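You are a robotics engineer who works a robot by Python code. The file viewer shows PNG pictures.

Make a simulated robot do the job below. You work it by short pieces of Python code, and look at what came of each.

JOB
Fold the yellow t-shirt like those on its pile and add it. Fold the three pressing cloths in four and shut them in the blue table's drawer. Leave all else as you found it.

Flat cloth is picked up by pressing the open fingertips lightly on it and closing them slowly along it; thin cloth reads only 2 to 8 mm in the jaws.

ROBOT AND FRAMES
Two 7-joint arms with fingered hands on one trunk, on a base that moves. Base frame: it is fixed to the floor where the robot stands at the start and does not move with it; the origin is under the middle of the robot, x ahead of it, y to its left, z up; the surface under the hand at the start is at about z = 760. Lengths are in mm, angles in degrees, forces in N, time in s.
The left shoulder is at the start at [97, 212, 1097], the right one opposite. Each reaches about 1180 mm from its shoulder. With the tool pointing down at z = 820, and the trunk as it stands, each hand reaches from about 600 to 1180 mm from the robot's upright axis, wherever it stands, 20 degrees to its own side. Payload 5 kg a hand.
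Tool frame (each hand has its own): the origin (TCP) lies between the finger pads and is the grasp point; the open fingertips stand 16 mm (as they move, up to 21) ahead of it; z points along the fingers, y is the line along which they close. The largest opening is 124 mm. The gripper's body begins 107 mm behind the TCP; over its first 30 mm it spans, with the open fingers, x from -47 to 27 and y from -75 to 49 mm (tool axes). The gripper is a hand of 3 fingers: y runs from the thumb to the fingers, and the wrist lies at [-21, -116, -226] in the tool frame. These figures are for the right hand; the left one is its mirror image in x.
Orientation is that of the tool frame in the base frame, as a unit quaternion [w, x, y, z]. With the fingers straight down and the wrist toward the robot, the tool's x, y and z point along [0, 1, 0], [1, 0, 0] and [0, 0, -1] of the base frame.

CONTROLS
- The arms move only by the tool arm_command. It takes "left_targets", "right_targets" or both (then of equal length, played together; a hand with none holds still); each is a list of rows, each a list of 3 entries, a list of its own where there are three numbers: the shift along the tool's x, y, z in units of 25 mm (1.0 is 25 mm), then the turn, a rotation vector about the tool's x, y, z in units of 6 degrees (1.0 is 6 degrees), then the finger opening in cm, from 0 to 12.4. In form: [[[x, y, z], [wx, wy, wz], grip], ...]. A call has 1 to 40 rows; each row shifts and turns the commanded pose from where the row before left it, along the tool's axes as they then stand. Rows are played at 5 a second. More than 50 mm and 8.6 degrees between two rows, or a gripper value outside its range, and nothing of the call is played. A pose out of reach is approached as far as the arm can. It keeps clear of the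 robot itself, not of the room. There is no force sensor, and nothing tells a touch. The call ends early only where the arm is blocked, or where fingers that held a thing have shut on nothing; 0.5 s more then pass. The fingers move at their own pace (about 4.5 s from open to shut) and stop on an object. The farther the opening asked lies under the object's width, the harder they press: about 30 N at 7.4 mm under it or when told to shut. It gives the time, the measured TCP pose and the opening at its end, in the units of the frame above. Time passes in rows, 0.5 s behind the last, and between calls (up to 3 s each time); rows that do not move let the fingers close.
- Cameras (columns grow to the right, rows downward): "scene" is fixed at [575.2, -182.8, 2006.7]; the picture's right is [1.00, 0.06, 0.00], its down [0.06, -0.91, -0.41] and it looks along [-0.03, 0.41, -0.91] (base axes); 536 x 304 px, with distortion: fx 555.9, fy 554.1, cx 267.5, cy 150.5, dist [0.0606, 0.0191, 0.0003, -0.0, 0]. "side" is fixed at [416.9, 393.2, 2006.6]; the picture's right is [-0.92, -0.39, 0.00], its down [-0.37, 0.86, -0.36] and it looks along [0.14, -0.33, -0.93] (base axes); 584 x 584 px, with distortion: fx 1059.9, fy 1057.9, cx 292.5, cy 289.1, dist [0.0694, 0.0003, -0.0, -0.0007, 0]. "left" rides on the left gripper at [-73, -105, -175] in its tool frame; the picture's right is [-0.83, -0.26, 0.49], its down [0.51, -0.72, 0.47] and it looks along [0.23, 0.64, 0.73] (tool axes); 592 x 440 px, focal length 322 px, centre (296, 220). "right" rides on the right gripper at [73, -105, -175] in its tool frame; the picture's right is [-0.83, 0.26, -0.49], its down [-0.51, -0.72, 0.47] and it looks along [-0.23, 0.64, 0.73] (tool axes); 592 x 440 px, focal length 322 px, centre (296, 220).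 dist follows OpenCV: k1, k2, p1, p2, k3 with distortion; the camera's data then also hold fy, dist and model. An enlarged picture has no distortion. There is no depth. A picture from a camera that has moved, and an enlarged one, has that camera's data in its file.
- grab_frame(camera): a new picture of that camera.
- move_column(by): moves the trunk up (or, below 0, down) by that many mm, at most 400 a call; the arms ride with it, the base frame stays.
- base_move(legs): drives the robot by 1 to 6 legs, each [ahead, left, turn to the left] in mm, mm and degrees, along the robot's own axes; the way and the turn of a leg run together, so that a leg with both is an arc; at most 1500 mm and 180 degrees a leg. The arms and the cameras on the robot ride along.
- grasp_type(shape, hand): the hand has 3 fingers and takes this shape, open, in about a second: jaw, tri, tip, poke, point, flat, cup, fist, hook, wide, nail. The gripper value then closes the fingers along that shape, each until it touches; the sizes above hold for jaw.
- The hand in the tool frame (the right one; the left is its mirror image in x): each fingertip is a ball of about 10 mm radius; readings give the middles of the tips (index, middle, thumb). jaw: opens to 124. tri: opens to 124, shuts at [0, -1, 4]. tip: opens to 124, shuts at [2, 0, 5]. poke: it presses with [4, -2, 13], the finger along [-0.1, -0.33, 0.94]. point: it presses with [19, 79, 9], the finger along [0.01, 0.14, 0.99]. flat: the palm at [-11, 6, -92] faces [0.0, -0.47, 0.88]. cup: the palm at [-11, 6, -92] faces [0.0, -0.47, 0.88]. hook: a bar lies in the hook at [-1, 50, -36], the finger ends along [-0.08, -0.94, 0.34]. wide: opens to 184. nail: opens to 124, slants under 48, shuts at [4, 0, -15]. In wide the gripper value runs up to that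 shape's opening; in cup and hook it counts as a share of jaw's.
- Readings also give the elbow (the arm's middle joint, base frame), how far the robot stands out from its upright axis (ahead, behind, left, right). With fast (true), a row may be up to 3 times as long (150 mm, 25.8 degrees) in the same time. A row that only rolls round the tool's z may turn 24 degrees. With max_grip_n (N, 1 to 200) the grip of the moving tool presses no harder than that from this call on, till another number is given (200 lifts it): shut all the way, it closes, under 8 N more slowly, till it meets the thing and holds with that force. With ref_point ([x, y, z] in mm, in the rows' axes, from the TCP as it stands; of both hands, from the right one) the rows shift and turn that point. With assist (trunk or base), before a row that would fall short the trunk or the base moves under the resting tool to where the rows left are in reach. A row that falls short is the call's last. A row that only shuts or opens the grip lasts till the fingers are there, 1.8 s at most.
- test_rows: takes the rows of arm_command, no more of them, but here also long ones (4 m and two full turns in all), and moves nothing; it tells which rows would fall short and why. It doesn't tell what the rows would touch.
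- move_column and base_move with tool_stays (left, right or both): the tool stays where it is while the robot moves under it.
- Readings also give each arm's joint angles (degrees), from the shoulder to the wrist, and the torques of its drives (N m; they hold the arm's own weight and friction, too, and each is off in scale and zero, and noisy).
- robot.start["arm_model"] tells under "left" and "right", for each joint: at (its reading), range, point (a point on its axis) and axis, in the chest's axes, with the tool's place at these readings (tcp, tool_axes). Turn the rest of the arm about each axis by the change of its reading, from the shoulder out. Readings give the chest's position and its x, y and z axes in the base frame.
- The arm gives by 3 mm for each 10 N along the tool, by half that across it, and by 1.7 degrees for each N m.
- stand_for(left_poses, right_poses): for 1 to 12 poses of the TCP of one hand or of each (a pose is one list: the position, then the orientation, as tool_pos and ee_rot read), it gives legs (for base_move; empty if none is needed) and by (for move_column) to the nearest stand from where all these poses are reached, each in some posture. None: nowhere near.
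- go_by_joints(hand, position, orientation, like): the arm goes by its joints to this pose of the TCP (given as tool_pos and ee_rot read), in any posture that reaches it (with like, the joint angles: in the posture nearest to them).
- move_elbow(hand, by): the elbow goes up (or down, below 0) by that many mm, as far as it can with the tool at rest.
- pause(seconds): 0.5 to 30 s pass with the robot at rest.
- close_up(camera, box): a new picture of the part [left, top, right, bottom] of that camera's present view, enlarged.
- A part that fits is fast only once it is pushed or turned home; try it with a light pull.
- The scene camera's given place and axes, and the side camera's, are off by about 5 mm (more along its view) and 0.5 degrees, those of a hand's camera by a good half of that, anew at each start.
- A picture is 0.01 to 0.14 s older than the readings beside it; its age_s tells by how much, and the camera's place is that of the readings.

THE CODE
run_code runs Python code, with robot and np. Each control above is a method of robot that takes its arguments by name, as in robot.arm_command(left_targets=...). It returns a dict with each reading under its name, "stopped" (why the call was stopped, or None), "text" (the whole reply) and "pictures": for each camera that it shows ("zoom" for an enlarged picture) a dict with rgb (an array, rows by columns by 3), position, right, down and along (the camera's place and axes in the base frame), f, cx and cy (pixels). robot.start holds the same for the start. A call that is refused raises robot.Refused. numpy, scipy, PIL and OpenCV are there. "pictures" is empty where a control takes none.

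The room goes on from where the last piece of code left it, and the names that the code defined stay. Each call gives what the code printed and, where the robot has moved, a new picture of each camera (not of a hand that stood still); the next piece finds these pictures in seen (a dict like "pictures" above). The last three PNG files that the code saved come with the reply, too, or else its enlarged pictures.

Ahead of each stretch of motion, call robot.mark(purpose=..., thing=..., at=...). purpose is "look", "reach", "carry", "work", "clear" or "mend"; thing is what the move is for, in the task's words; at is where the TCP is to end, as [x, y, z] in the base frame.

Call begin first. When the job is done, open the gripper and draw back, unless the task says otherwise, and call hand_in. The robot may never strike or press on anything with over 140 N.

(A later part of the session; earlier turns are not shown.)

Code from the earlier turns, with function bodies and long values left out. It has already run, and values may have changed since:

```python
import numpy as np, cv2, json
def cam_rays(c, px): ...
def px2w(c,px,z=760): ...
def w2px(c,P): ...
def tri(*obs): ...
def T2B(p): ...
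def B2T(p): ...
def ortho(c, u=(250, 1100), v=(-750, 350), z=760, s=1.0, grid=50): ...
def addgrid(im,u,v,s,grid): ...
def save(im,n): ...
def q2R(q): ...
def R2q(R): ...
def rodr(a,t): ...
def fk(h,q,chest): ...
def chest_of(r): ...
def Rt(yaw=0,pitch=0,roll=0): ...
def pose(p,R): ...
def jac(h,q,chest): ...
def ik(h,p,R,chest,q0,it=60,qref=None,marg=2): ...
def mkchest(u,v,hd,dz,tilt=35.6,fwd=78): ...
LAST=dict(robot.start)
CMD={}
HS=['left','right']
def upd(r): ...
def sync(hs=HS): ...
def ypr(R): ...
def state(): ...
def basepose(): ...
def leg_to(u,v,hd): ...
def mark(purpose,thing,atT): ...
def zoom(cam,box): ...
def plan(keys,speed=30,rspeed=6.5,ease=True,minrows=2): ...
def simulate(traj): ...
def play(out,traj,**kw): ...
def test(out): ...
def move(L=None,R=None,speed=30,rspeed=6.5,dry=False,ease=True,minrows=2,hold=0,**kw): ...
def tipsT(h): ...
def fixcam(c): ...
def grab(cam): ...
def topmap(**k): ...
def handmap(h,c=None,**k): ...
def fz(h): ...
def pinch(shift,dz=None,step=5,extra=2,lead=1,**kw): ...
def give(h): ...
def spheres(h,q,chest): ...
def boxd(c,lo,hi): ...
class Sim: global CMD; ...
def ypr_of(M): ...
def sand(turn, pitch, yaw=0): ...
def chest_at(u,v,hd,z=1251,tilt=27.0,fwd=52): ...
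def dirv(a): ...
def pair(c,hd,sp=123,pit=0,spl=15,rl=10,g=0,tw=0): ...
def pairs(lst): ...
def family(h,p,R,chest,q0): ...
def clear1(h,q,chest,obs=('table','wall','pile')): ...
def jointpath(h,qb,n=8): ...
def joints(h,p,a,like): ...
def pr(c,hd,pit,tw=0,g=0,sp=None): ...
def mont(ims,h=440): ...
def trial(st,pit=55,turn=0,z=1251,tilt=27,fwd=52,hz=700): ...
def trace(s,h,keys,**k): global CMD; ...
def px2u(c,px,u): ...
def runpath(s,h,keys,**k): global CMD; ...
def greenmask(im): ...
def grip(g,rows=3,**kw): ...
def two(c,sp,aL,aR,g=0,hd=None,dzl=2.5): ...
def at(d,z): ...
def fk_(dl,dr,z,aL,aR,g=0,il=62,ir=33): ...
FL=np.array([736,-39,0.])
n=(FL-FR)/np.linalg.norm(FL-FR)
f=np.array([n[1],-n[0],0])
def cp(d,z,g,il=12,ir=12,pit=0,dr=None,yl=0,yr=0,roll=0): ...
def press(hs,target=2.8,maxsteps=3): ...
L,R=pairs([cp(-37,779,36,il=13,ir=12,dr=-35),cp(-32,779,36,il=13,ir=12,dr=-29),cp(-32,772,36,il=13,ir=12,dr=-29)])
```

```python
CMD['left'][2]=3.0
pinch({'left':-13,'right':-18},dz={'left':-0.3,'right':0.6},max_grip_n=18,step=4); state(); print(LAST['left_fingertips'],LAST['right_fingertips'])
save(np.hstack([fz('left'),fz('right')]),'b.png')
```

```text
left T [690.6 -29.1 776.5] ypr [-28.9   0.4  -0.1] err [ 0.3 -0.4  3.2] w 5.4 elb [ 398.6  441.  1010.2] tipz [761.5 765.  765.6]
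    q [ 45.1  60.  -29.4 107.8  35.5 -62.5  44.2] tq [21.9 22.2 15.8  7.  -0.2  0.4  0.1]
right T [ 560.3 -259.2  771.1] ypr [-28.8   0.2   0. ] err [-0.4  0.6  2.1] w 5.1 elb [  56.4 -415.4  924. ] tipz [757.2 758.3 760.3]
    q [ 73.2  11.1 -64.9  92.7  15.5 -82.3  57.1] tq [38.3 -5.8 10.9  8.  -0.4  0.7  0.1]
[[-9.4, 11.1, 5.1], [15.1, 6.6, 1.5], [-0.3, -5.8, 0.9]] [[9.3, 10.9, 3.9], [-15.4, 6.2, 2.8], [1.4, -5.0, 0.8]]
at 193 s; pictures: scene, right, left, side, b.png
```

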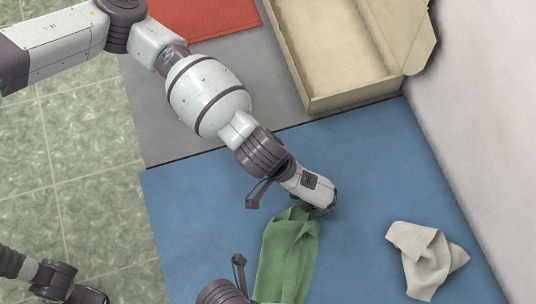

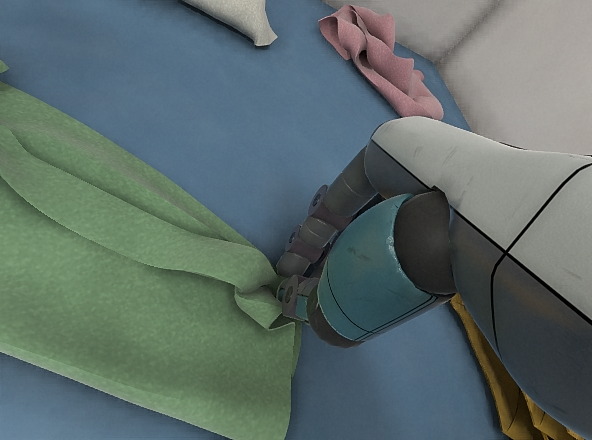

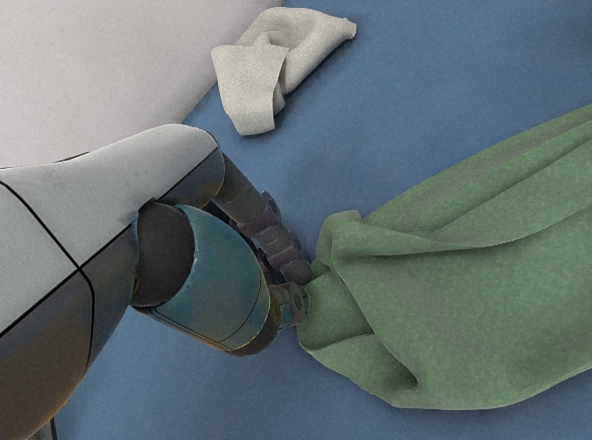

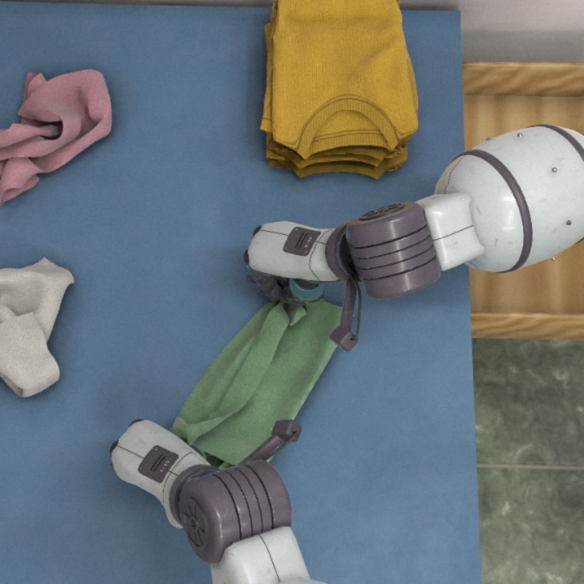

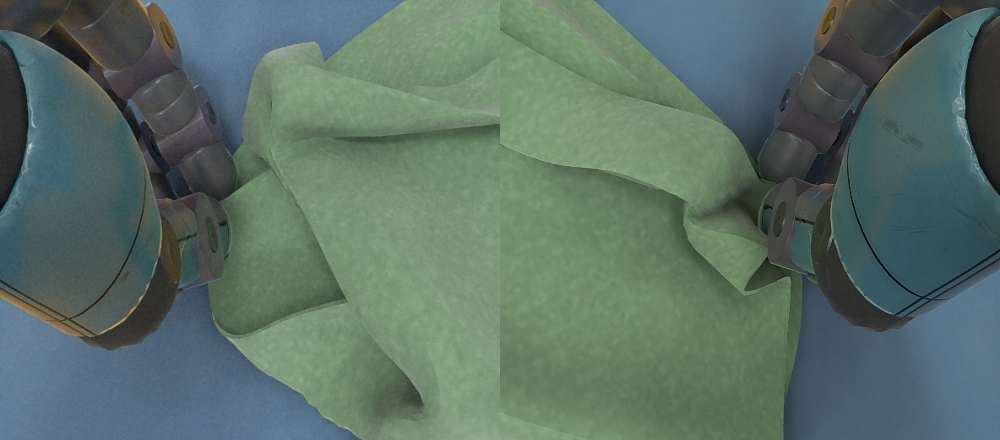

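```python
HD=-24; F=dirv(HD); C0=np.array([715,-200,0.])
def at(d,z): return C0+F*d+[0,0,z]
def tw(c,pit,sp=263,g=0,hd=None): return two(c,sp,(0,pit,0),(0,pit,0),g=g,hd=hd)
c1=(B2T(CMD['left'][0])+B2T(CMD['right'][0]))/2
mark('mend','green pressing cloth',list(at(0,1075)))
ks=[tw(c1+[0,0,40],3,sp=266,hd=-28.8),tw(c1+F*25+[0,0,170],12,hd=-27),tw(at(0,1075),20)]
L,R=pairs(ks); s=Sim(); s.move(L=L,R=R,speed=28)
move(L=L,R=R,speed=[16,30,30],hold=2); state()
```

```text
14 rows | 
     left err 0.1 lim (np.float64(26.0), 4) q [ 66.  59. -24. 113.  33. -76.  45.] elb [ 460.  388. 1062.]
     right err 0.1 lim (np.float64(28.0), 6) q [ 91.   9. -57.  94.  18. -81.  49.] elb [ 132. -455. 1054.]
left T [ 768.8  -79.3 1076.9] ypr [-24.   20.1  -0. ] err [ 0.3  0.6 -0.6] w 2.7 elb [ 460.6  389.4 1061. ] tipz [1065.9 1067.1 1064.3]
    q [ 66.4  58.9 -23.8 113.4  32.9 -75.7  44.7] tq [31.5 18.8 19.1  5.  -1.1  1.5  0.3]
right T [ 661.9 -319.9 1072.6] ypr [-24.1  19.9   0.2] err [0.4 0.2 0.1] w 3.6 elb [ 132.  -458.3 1056. ] tipz [1062.2 1061.9 1060.1]
    q [ 91.9   9.4 -57.2  93.9  18.3 -81.3  49.4] tq [47.4 -4.1 15.1  6.5 -1.   1.6  0.3]
at 197 s; pictures: scene, right, left, side
```

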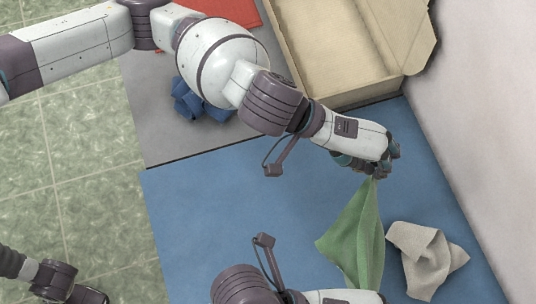

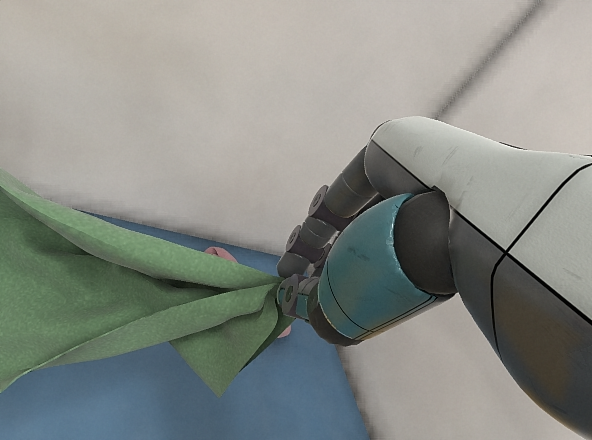

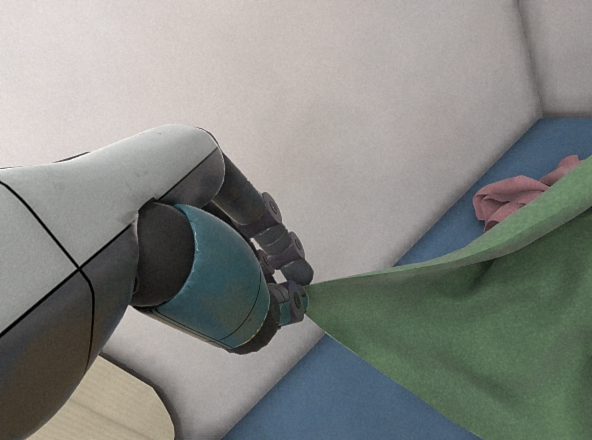

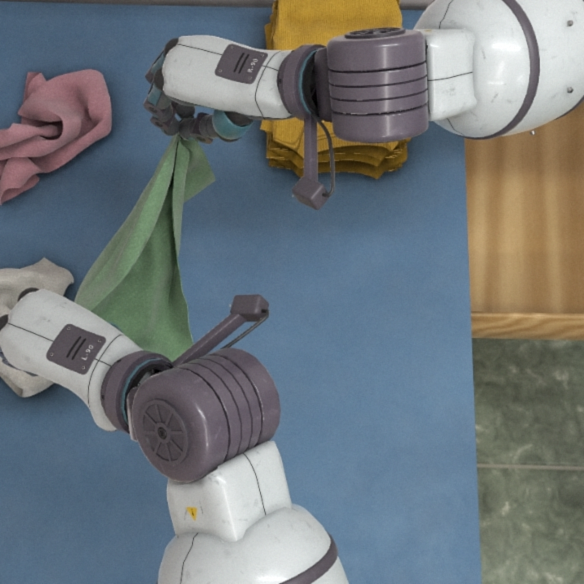

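```python
save(mont([zoom('right',[170,220,340,400])['rgb'],zoom('side',[120,90,260,250])['rgb']],584),'a.png')
save(cv2.resize(zoom('scene',[290,150,420,304])['rgb'],None,fx=2,fy=2,interpolation=cv2.INTER_CUBIC),'b.png')
```

```text
at 198 s; pictures: a.png, b.png
```

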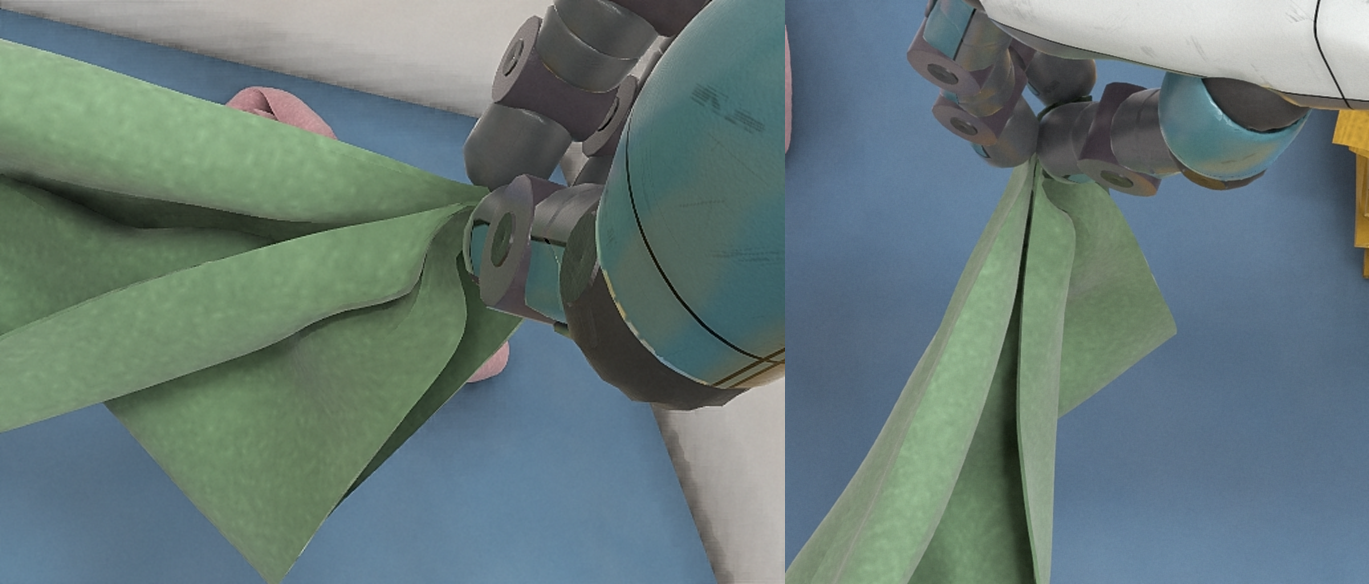

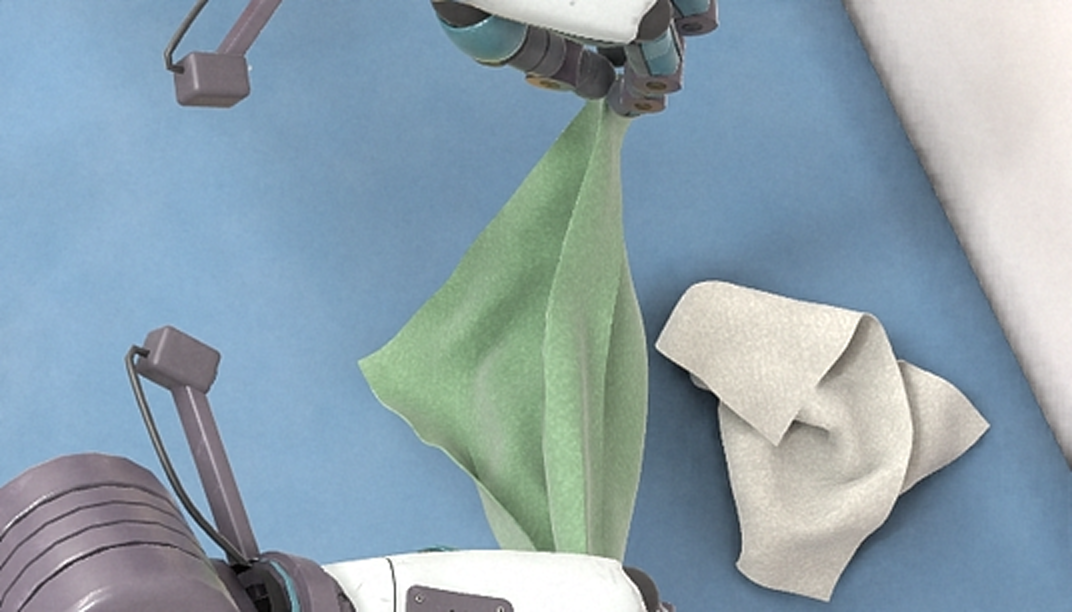

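```python
HD=-24; nn=dirv(HD+90)
PL=np.array([665,-135,1228.]); PR=PL-nn*70-[0,0,243]
Lk=[([735,-95,1160],(-28,26,-12),0),(PL,(-34,34,-22),0)]; Rk=[([655,-280,1020],(-24,14,28),0),(PR,(-24,8,55),0)]
s=Sim(); s.move(L=Lk,R=Rk,speed=22)
mark('mend','green pressing cloth',list(PR))
move(L=Lk,R=Rk,speed=22); 
grip({'right':50},rows=2); robot.pause(seconds=1.5); state()
```

```text
11 rows | 
     left err 0.3 lim (np.float64(18.0), 4) q [ 66.  57. -12. 126.  40. -71.  58.] elb [ 461.  383. 1054.]
     right err 0.3 lim (np.float64(31.0), 2) q [ 66.   8. -42.  99.  37. -54.  63.] elb [  41. -385.  889.]
STOPPED stopped in row 2 (left hand): the held thing left the tool; the commanded pose is now the measured one
clock: 202.2
left_tool_pos: [668.0, 121.0, 1227.8]
left_ee_rot: [0.338, 0.697, 0.631, 0.039]
left_width: 0.0
left_shape: jaw
left_fingertips: [[-8.4, 4.6, 4.7], [16.5, 3.7, 4.3], [1.4, -8.1, 3.3]]
left_joint angles: [65.2, 57.1, -11.6, 126.2, 39.9, -70.6, 58.1]
left_joint torques: [29.75, 18.15, 16.22, 3.23, -0.84, 1.75, 0.22]
left_elbow: [284.9, 527.0, 1054.9]
right_tool_pos: [665.3, 50.5, 984.9]
right_ee_rot: [-0.274, 0.661, 0.589, 0.376]
right_width: 49.5
right_shape: jaw
right_fingertips: [[8.9, 35.0, 4.8], [-14.1, 33.7, 4.2], [-0.4, -36.2, 4.7]]
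right_joint angles: [68.3, 10.5, -45.3, 98.
STOPPED: stopped in row 2 (left hand): the held thing left the tool; the commanded pose is now the measured one
left T [ 665.4 -134.6 1227.8] ypr [-34.2  34.1 -21.9] err [ 0.4  0.4 -0.2] w 0.0 elb [ 459.6  384.3 1054.9] tipz [1219.7 1210.3 1210.5]
    q [ 65.2  57.1 -11.6 126.2  39.9 -70.6  58.1] tq [29.8 18.1 16.2  3.2 -0.8  1.8  0.2]
right T [ 636.8 -199.1  984.9] ypr [-24.1   8.1  55. ] err [0. 0. 0.] w 49.5 elb [  38.3 -403.8  902.2] tipz [982.3 963.7 969. ]
    q [ 68.3  10.5 -45.3  98.5  37.3 -52.2  66.2] tq [40.9 -6.6 10.9 11.4  0.   2.2  0.1]
at 204 s; pictures: scene, right, left, side
```

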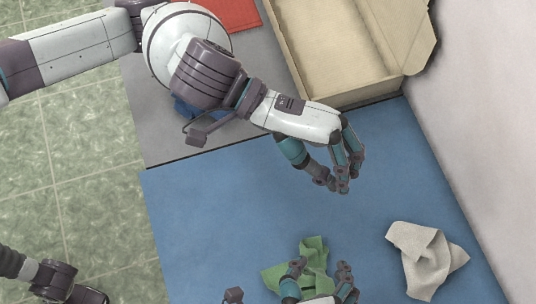

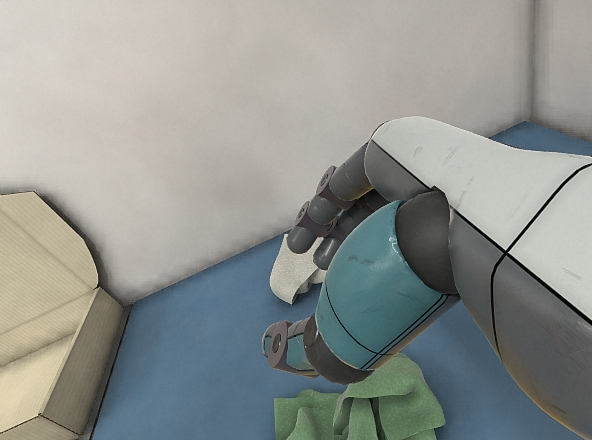

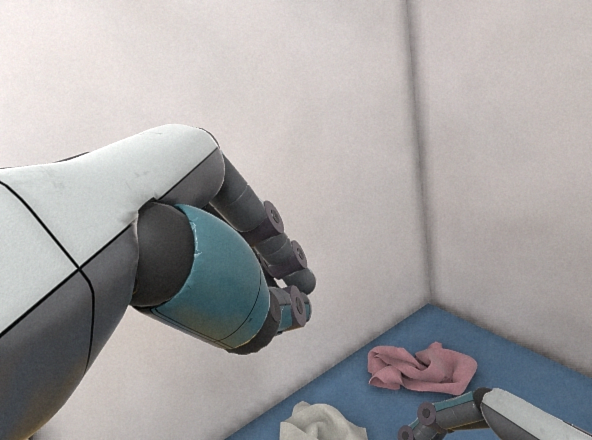

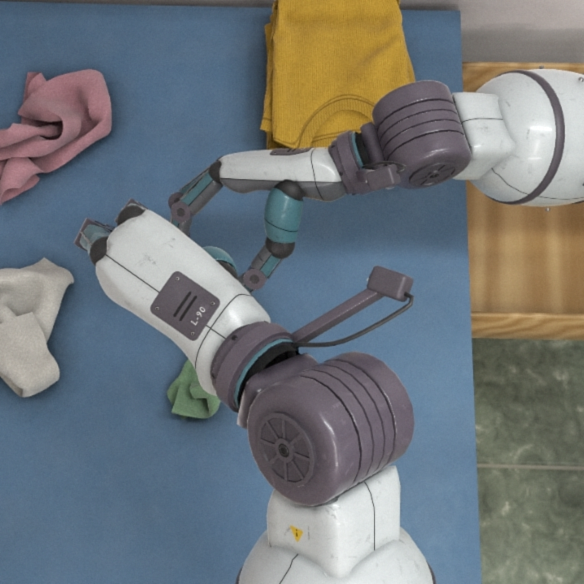

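```python
sync(); CMD['left'][2]=4; CMD['right'][2]=4.9
mark('mend','green pressing cloth',[620,20,930])
Lk=[([630,-20,1060],(-35,18,-10),40),([615,15,930],(-35,5,0),40)]; Rk=[([560,-270,970],(-12,8,25),40),([520,-285,915],(0,5,0),40)]
move(L=Lk,R=Rk,speed=36); state()
za=zoom('side',[110,260,330,480]); zb=zoom('scene',[240,214,370,304])
save(np.hstack([ortho(fixcam(za),u=(480,780),v=(-320,0),s=2.1,z=770,grid=20),ortho(fixcam(zb),u=(480,780),v=(-320,0),s=2.1,z=770,grid=20)]),'a.png')
```

```text
left T [614.9  15.8 930. ] ypr [-34.9   5.1   0.2] err [-0.1  0.8  0. ] w 40.2 elb [ 369.2  524.7 1092.1] tipz [917.9 917.  914.4]
    q [ 26.6  72.   -3.5 128.5  45.3 -66.3  44. ] tq [19.3 26.5 19.   4.6 -0.7  1.1  0.1]
right T [ 519.2 -285.2  915.7] ypr [-0.2  4.9  0.1] err [-0.8 -0.2  0.7] w 39.0 elb [  15.2 -518.4 1007.2] tipz [903.2 903.6 898.6]
    q [ 83.5  24.3 -63.2 107.2  40.1 -73.   34. ] tq [41.3 -1.8 14.9  6.5 -0.5  1.5  0.1]
at 207 s; pictures: scene, right, left, side, a.png
```

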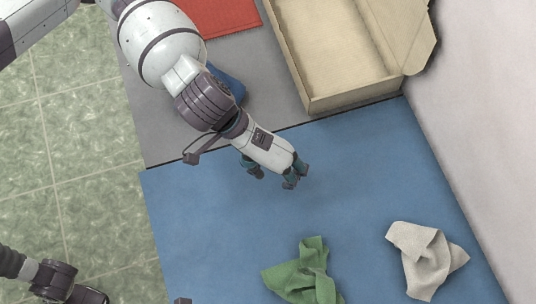

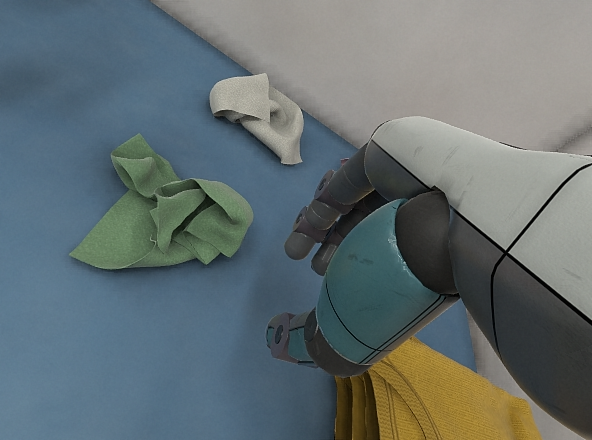

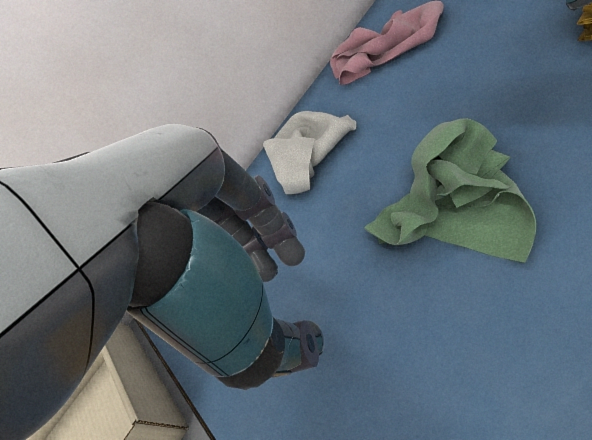

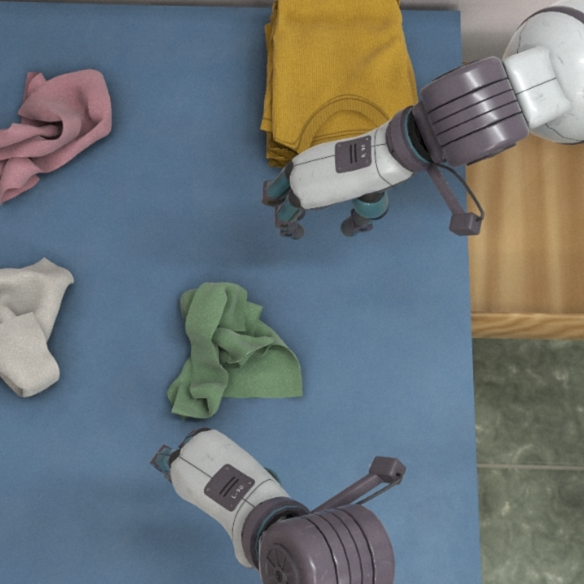

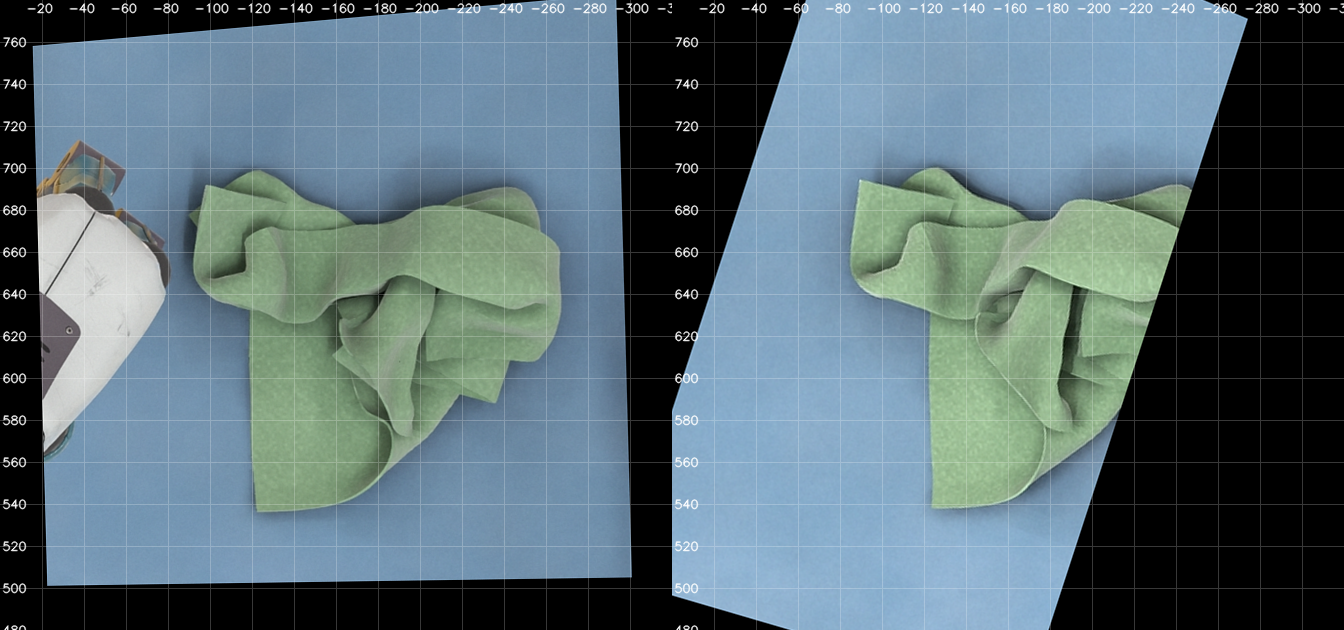

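```python
def press(hs,target=2.8):
    """go down till the arm gives by about target mm (never up and down by turns)"""
    for i in range(3):
        d={h:target-give(h) for h in hs}
        print('  give',{h:round(float(give(h)),1) for h in hs})
        todo=[h for h in hs if d[h]>0.9]
        if not todo: break
        out={};traj={}
        for h in todo:
            p,R,g=CMD[h]; dv=np.array([0,0,-float(min(d[h]+(1 if give(h)<0.6 else 0),4))]); out[h]=[[[float(x) for x in R.T@dv/25],[0,0,0],g]]; traj[h]=[(p+dv,R,g)]
        play(out,traj)
mark('mend','green pressing cloth',[567,-143,775])
move(L=[([575,-125,850],(-6,1,0),33),([567,-143,797],(0,1,0),33)],speed=[30,18]); state()
save(handmap('left',z=763,half=80,s=3.2),'a.png')
```

```text
left T [ 566.9 -143.2  797.1] ypr [-0.1  0.8  0.1] err [-0.1 -0.2  0.1] w 32.7 elb [373.9 295.9 891.9] tipz [783.4 782.6 783. ]
    q [  49.5   37.4  -34.1  117.9    7.9 -102.    72.3] tq [28.9 13.3 15.4  9.3 -1.2  0.6  0.3]
right T [ 519.7 -284.7  914.9] ypr [-0.2  4.9  0.1] err [-0.3  0.3 -0.1] w 39.0 elb [  15.2 -518.4 1007.2] tipz [902.4 902.8 897.8]
    q [ 83.4  24.2 -63.4 107.1  39.9 -72.9  34. ] tq [41.9 -0.5 15.6  6.3 -0.5  1.5  0.2]
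at 209 s; pictures: scene, left, side, a.png
```

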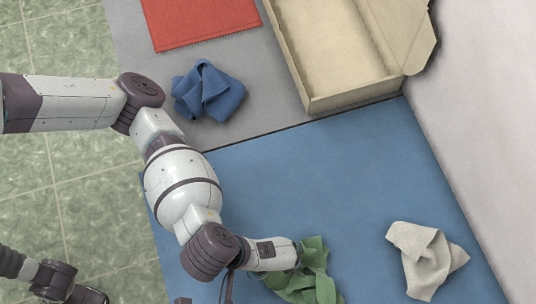

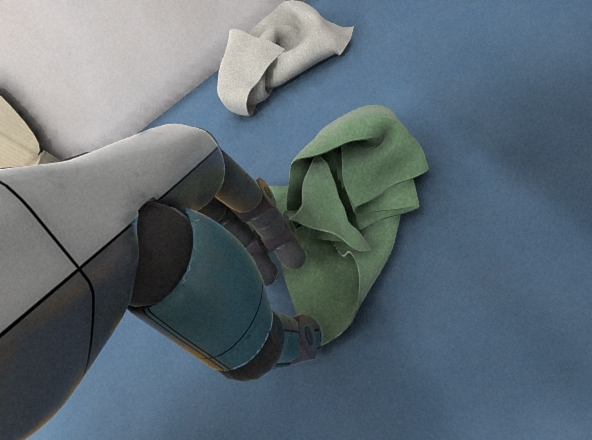

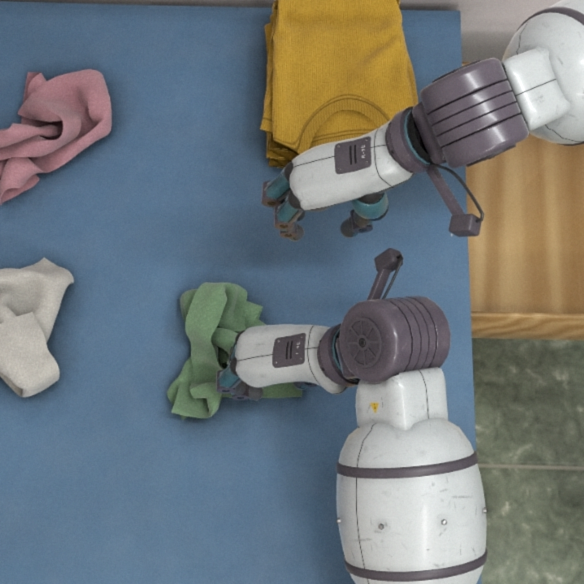

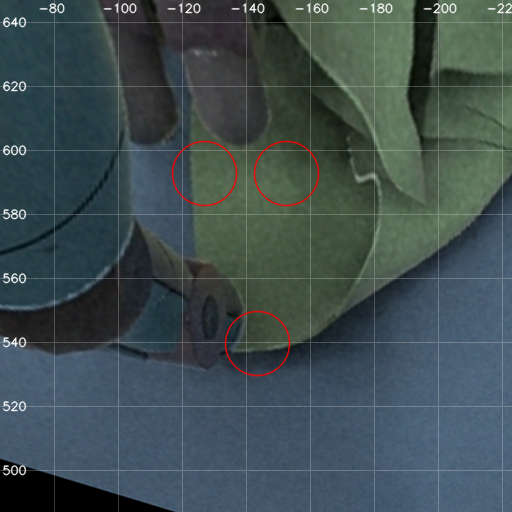

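```python
mark('mend','green pressing cloth',[584,-145,774])
move(L=[([570,-145,774],(0,0.8,0),33)],speed=8); press(['left']); state()
pinch({'left':13},max_grip_n=22,step=4); state(); print(LAST['left_fingertips'])
save(fz('left'),'b.png')
```

```text
give {'left': 4.1}
left T [ 569.3 -144.6  778.1] ypr [-0.1  0.5 -0.1] err [-0.7  0.4  4.1] w 35.7 elb [367.5 296.2 887. ] tipz [764.3 763.4 765.5]
    q [ 48.5  37.  -34.3 116.1   7.3 -99.7  72.4] tq [23.5 12.4 11.9  6.1 -0.7  0.3  0.1]
right T [ 518.9 -284.6  915.1] ypr [-0.2  5.1  0.1] err [-1.1  0.4  0.1] w 39.0 elb [  15.2 -518.4 1007.2] tipz [902.7 903.1 897.9]
    q [ 83.3  24.2 -63.4 107.1  39.9 -72.8  34. ] tq [42.6 -0.7 15.8  7.  -0.4  1.5  0.1]
left T [ 582.7 -144.6  776.8] ypr [-0.1  1.  -0.1] err [-0.3  0.4  2.8] w 3.6 elb [373.6 298.1 891.9] tipz [763.6 764.8 766.3]
    q [ 49.3  37.7 -34.7 114.8   7.7 -98.4  72.5] tq [26.9 12.3 13.1  8.1 -0.7  0.3 -0.1]
right T [ 519.4 -284.9  915.6] ypr [-0.2  5.1  0.1] err [-0.6  0.1  0.6] w 39.0 elb [  15.2 -518.4 1007.2] tipz [903.2 903.6 898.4]
    q [ 83.4  24.2 -63.3 107.1  40.  -72.9  34. ] tq [41.8 -1.6 15.7  6.5 -0.4  1.5  0.2]
[[-7.5, 8.8, 3.4], [15.0, 5.0, 2.1], [-0.1, -2.7, 0.5]]
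at 213 s; pictures: scene, left, side, b.png
```

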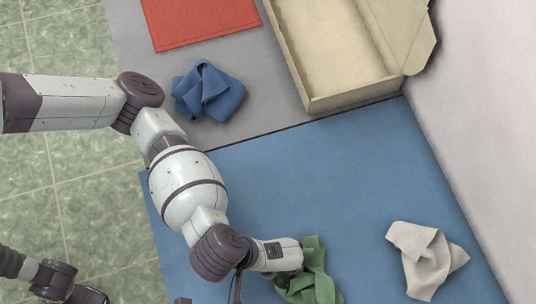

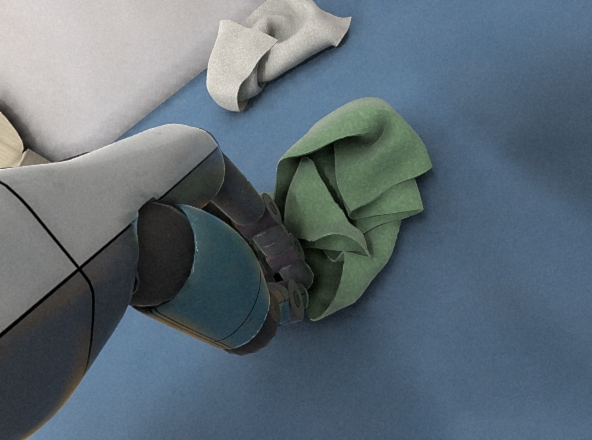

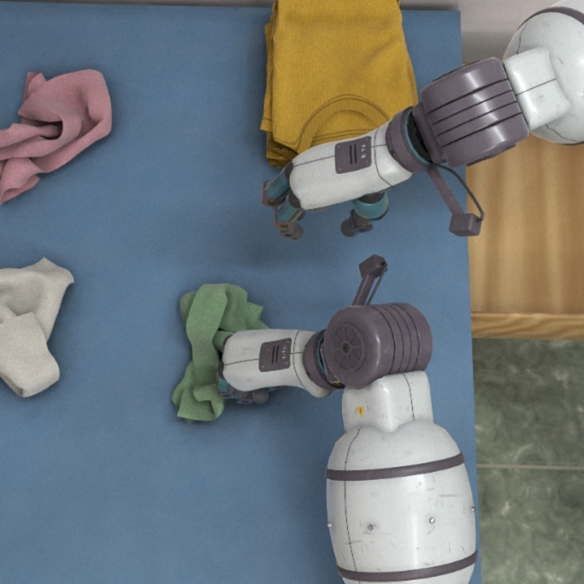

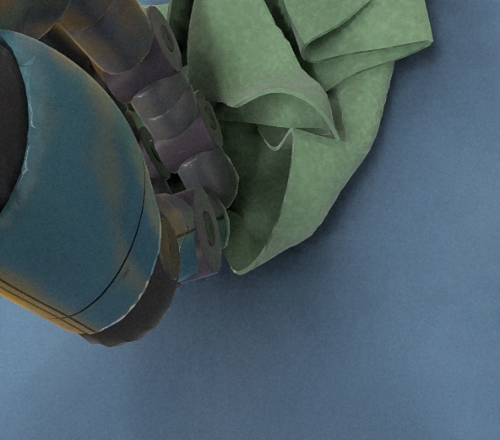

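```python
mark('mend','green pressing cloth',[583,-145,825])
move(L=[([583,-145,825],(-3,4,0),0)],speed=12); state(); print(LAST['left_fingertips'])
save(mont([fz('left'),zoom('right',[40,150,220,330])['rgb']],500),'b.png')
```

```text
left T [ 582.6 -144.4  825. ] ypr [-3.2  4.2  0.1] err [-0.4  0.6  0. ] w 2.1 elb [385.1 299.7 902.9] tipz [811.  812.8 813.6]
    q [  51.1   39.   -34.   119.3    7.7 -100.4   69.5] tq [30.3 12.8 15.2  9.  -1.3  0.6  0.2]
right T [ 519.8 -284.8  915.2] ypr [-0.2  4.9  0.1] err [-0.2  0.2  0.2] w 39.0 elb [  15.2 -518.4 1007.2] tipz [902.7 903.1 898.1]
    q [ 83.4  24.2 -63.3 107.1  40.  -72.9  34. ] tq [42.  -0.3 16.6  6.8 -0.5  1.6  0.2]
[[-8.8, 8.1, 4.6], [15.1, 7.3, 2.8], [-0.3, -5.3, 1.0]]
at 215 s; pictures: scene, left, side, b.png
```

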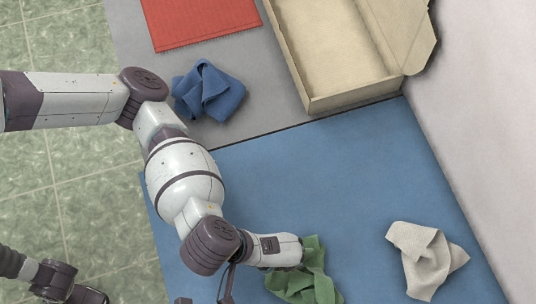

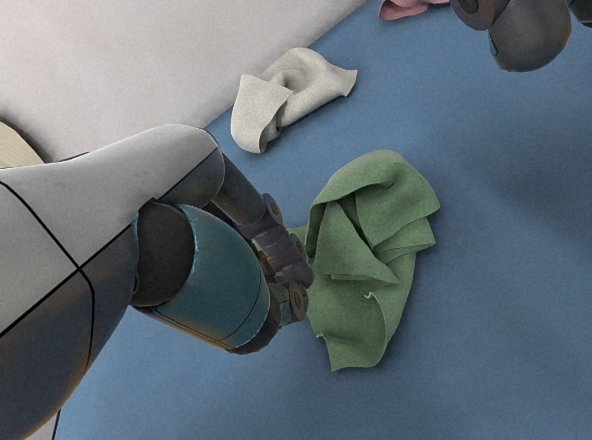

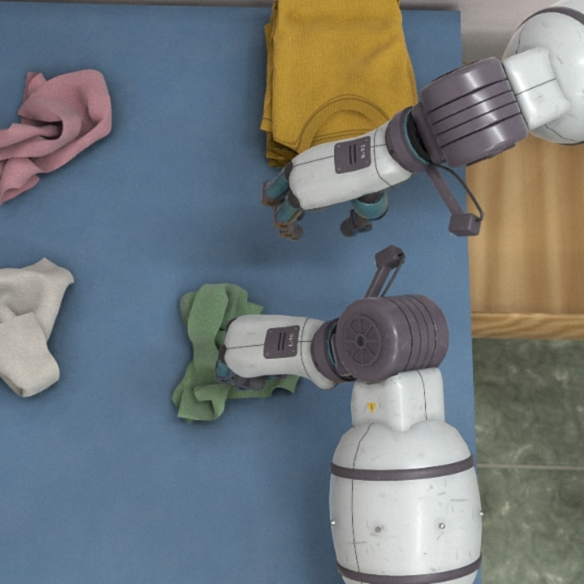

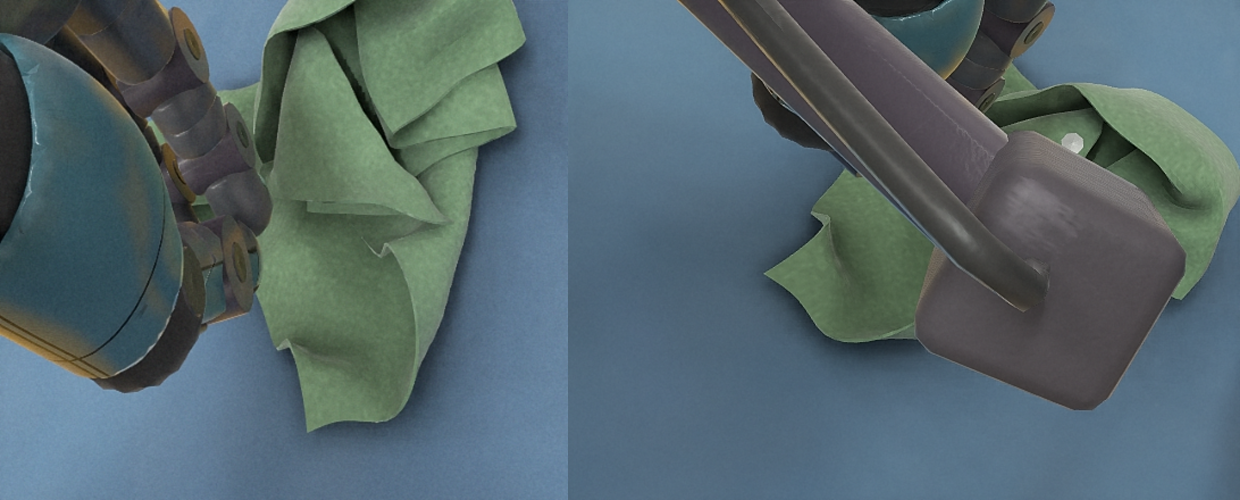

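```python
cl=grab('left'); cd=fixcam(grab('side'))
X,e=tri((cl,[332,371]),(cd,[294,392])); print(B2T(X),e,B2T(px2w(cl,[[332,371],[377,362],[318,336]],766)))
A=B2T(px2w(cl,[[332,371]],766))[0]
bis=dirv(-45); PA=A+bis*24; PA[2]=800
mark('mend','green pressing cloth',list(PA))
Lk=[([600,-40,900],(-25,6,-12),45),([640,70,960],(-35,10,-30),45)]
Rk=[([530,-240,890],(20,3,0),56),(PA,(45,1.5,0),56)]
s=Sim(); s.move(L=Lk,R=Rk,speed=28)
move(L=Lk,R=Rk,speed=[28,22]); state()
save(handmap('right',z=764,half=80,s=3.2),'a.png')
```

```text
[ 546.1 -128.   765.3] [0.2, 0.2] [[ 545.6 -128.2  766. ]
 [ 536.7 -160.8  766. ]
 [ 573.8 -127.   766. ]]
 11 rows | l-bluecloth:36(elbow,0), L-R:46(cam/thumb,0)
     left err 0.1 lim (np.float64(16.0), 4) q [ -7.  68.  33. 118.  82. -43.  27.] elb [ 286.  582. 1090.]
     right err 0.2 lim (np.float64(34.0), 2) q [ 84.  11. -73.  86.  67. -59. -16.] elb [  98. -447.  993.]
left T [640.5  69.9 960.2] ypr [-35.3  10.1 -30. ] err [ 0.5 -0.1  0.2] w 43.8 elb [ 279.5  569.9 1055. ] tipz [954.3 943.6 941.5]
    q [ -0.7  63.7  30.4 118.1  80.2 -47.7  25.1] tq [12.  25.7 19.5  5.8  0.2  1.8  0.2]
right T [ 562.3 -145.   800.2] ypr [45.   1.5  0.2] err [-0.3  0.2  0.2] w 53.1 elb [  97.9 -446.6  992.9] tipz [786.2 786.6 784.7]
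    q [ 84.1  11.3 -72.8  86.1  67.5 -59.2 -16.5] tq [43.4 -6.1 15.6  8.1  0.5  1.6  0.1]
at 218 s; pictures: scene, right, left, side, a.png
```

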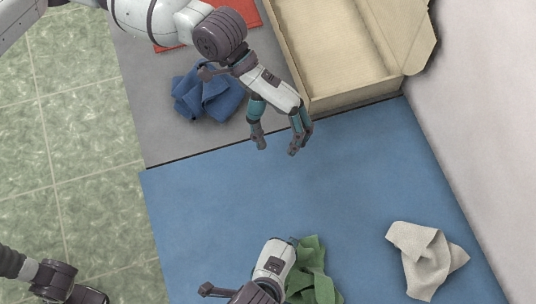

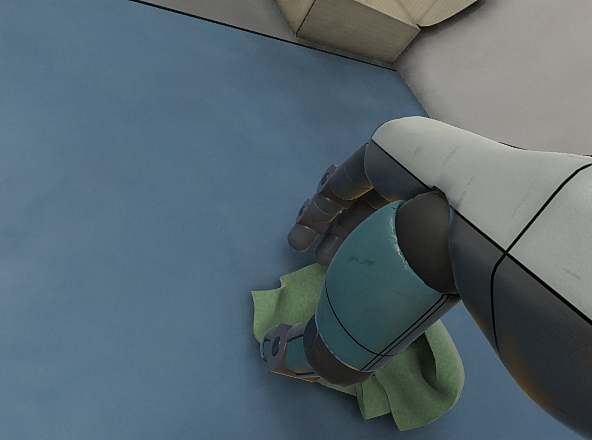

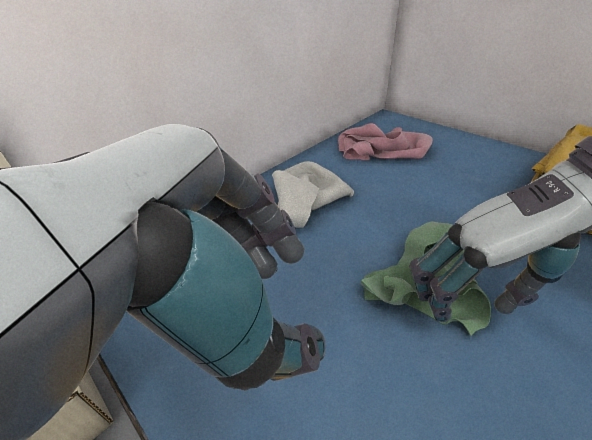

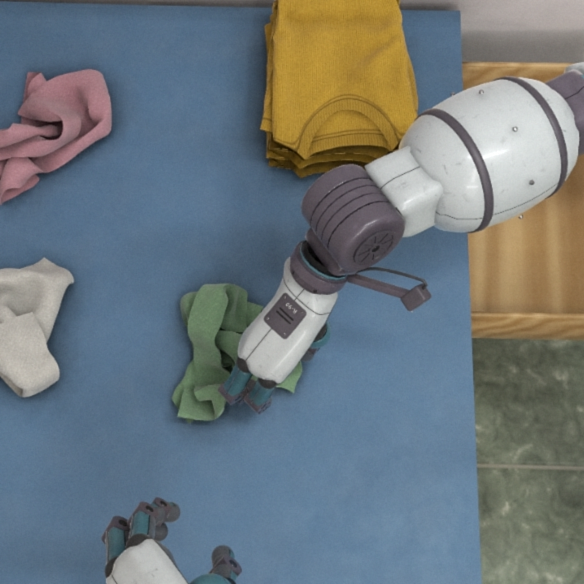

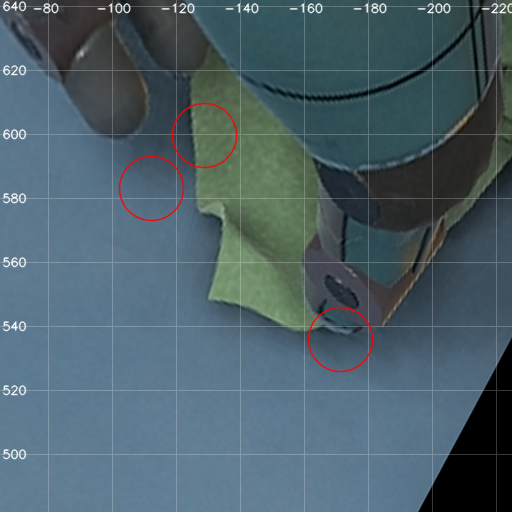

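```python
state()
import inspect
save(topmap(),'t0.png')
save(handmap('right'),'t1.png')
```

```text
left T [640.5  69.9 960.2] ypr [-35.3  10.1 -30. ] err [ 0.5 -0.1  0.2] w 43.8 elb [ 279.5  569.9 1055. ] tipz [954.3 943.6 941.5]
    q [ -0.7  63.7  30.4 118.1  80.2 -47.7  25.1] tq [12.  25.7 19.5  5.8  0.2  1.8  0.2]
right T [ 562.3 -145.   800.2] ypr [45.   1.5  0.2] err [-0.3  0.2  0.2] w 53.1 elb [  97.9 -446.6  992.9] tipz [786.2 786.6 784.7]
    q [ 84.1  11.3 -72.8  86.1  67.5 -59.2 -16.5] tq [43.4 -6.1 15.6  8.1  0.5  1.6  0.1]
at 218 s; pictures: t0.png, t1.png
```

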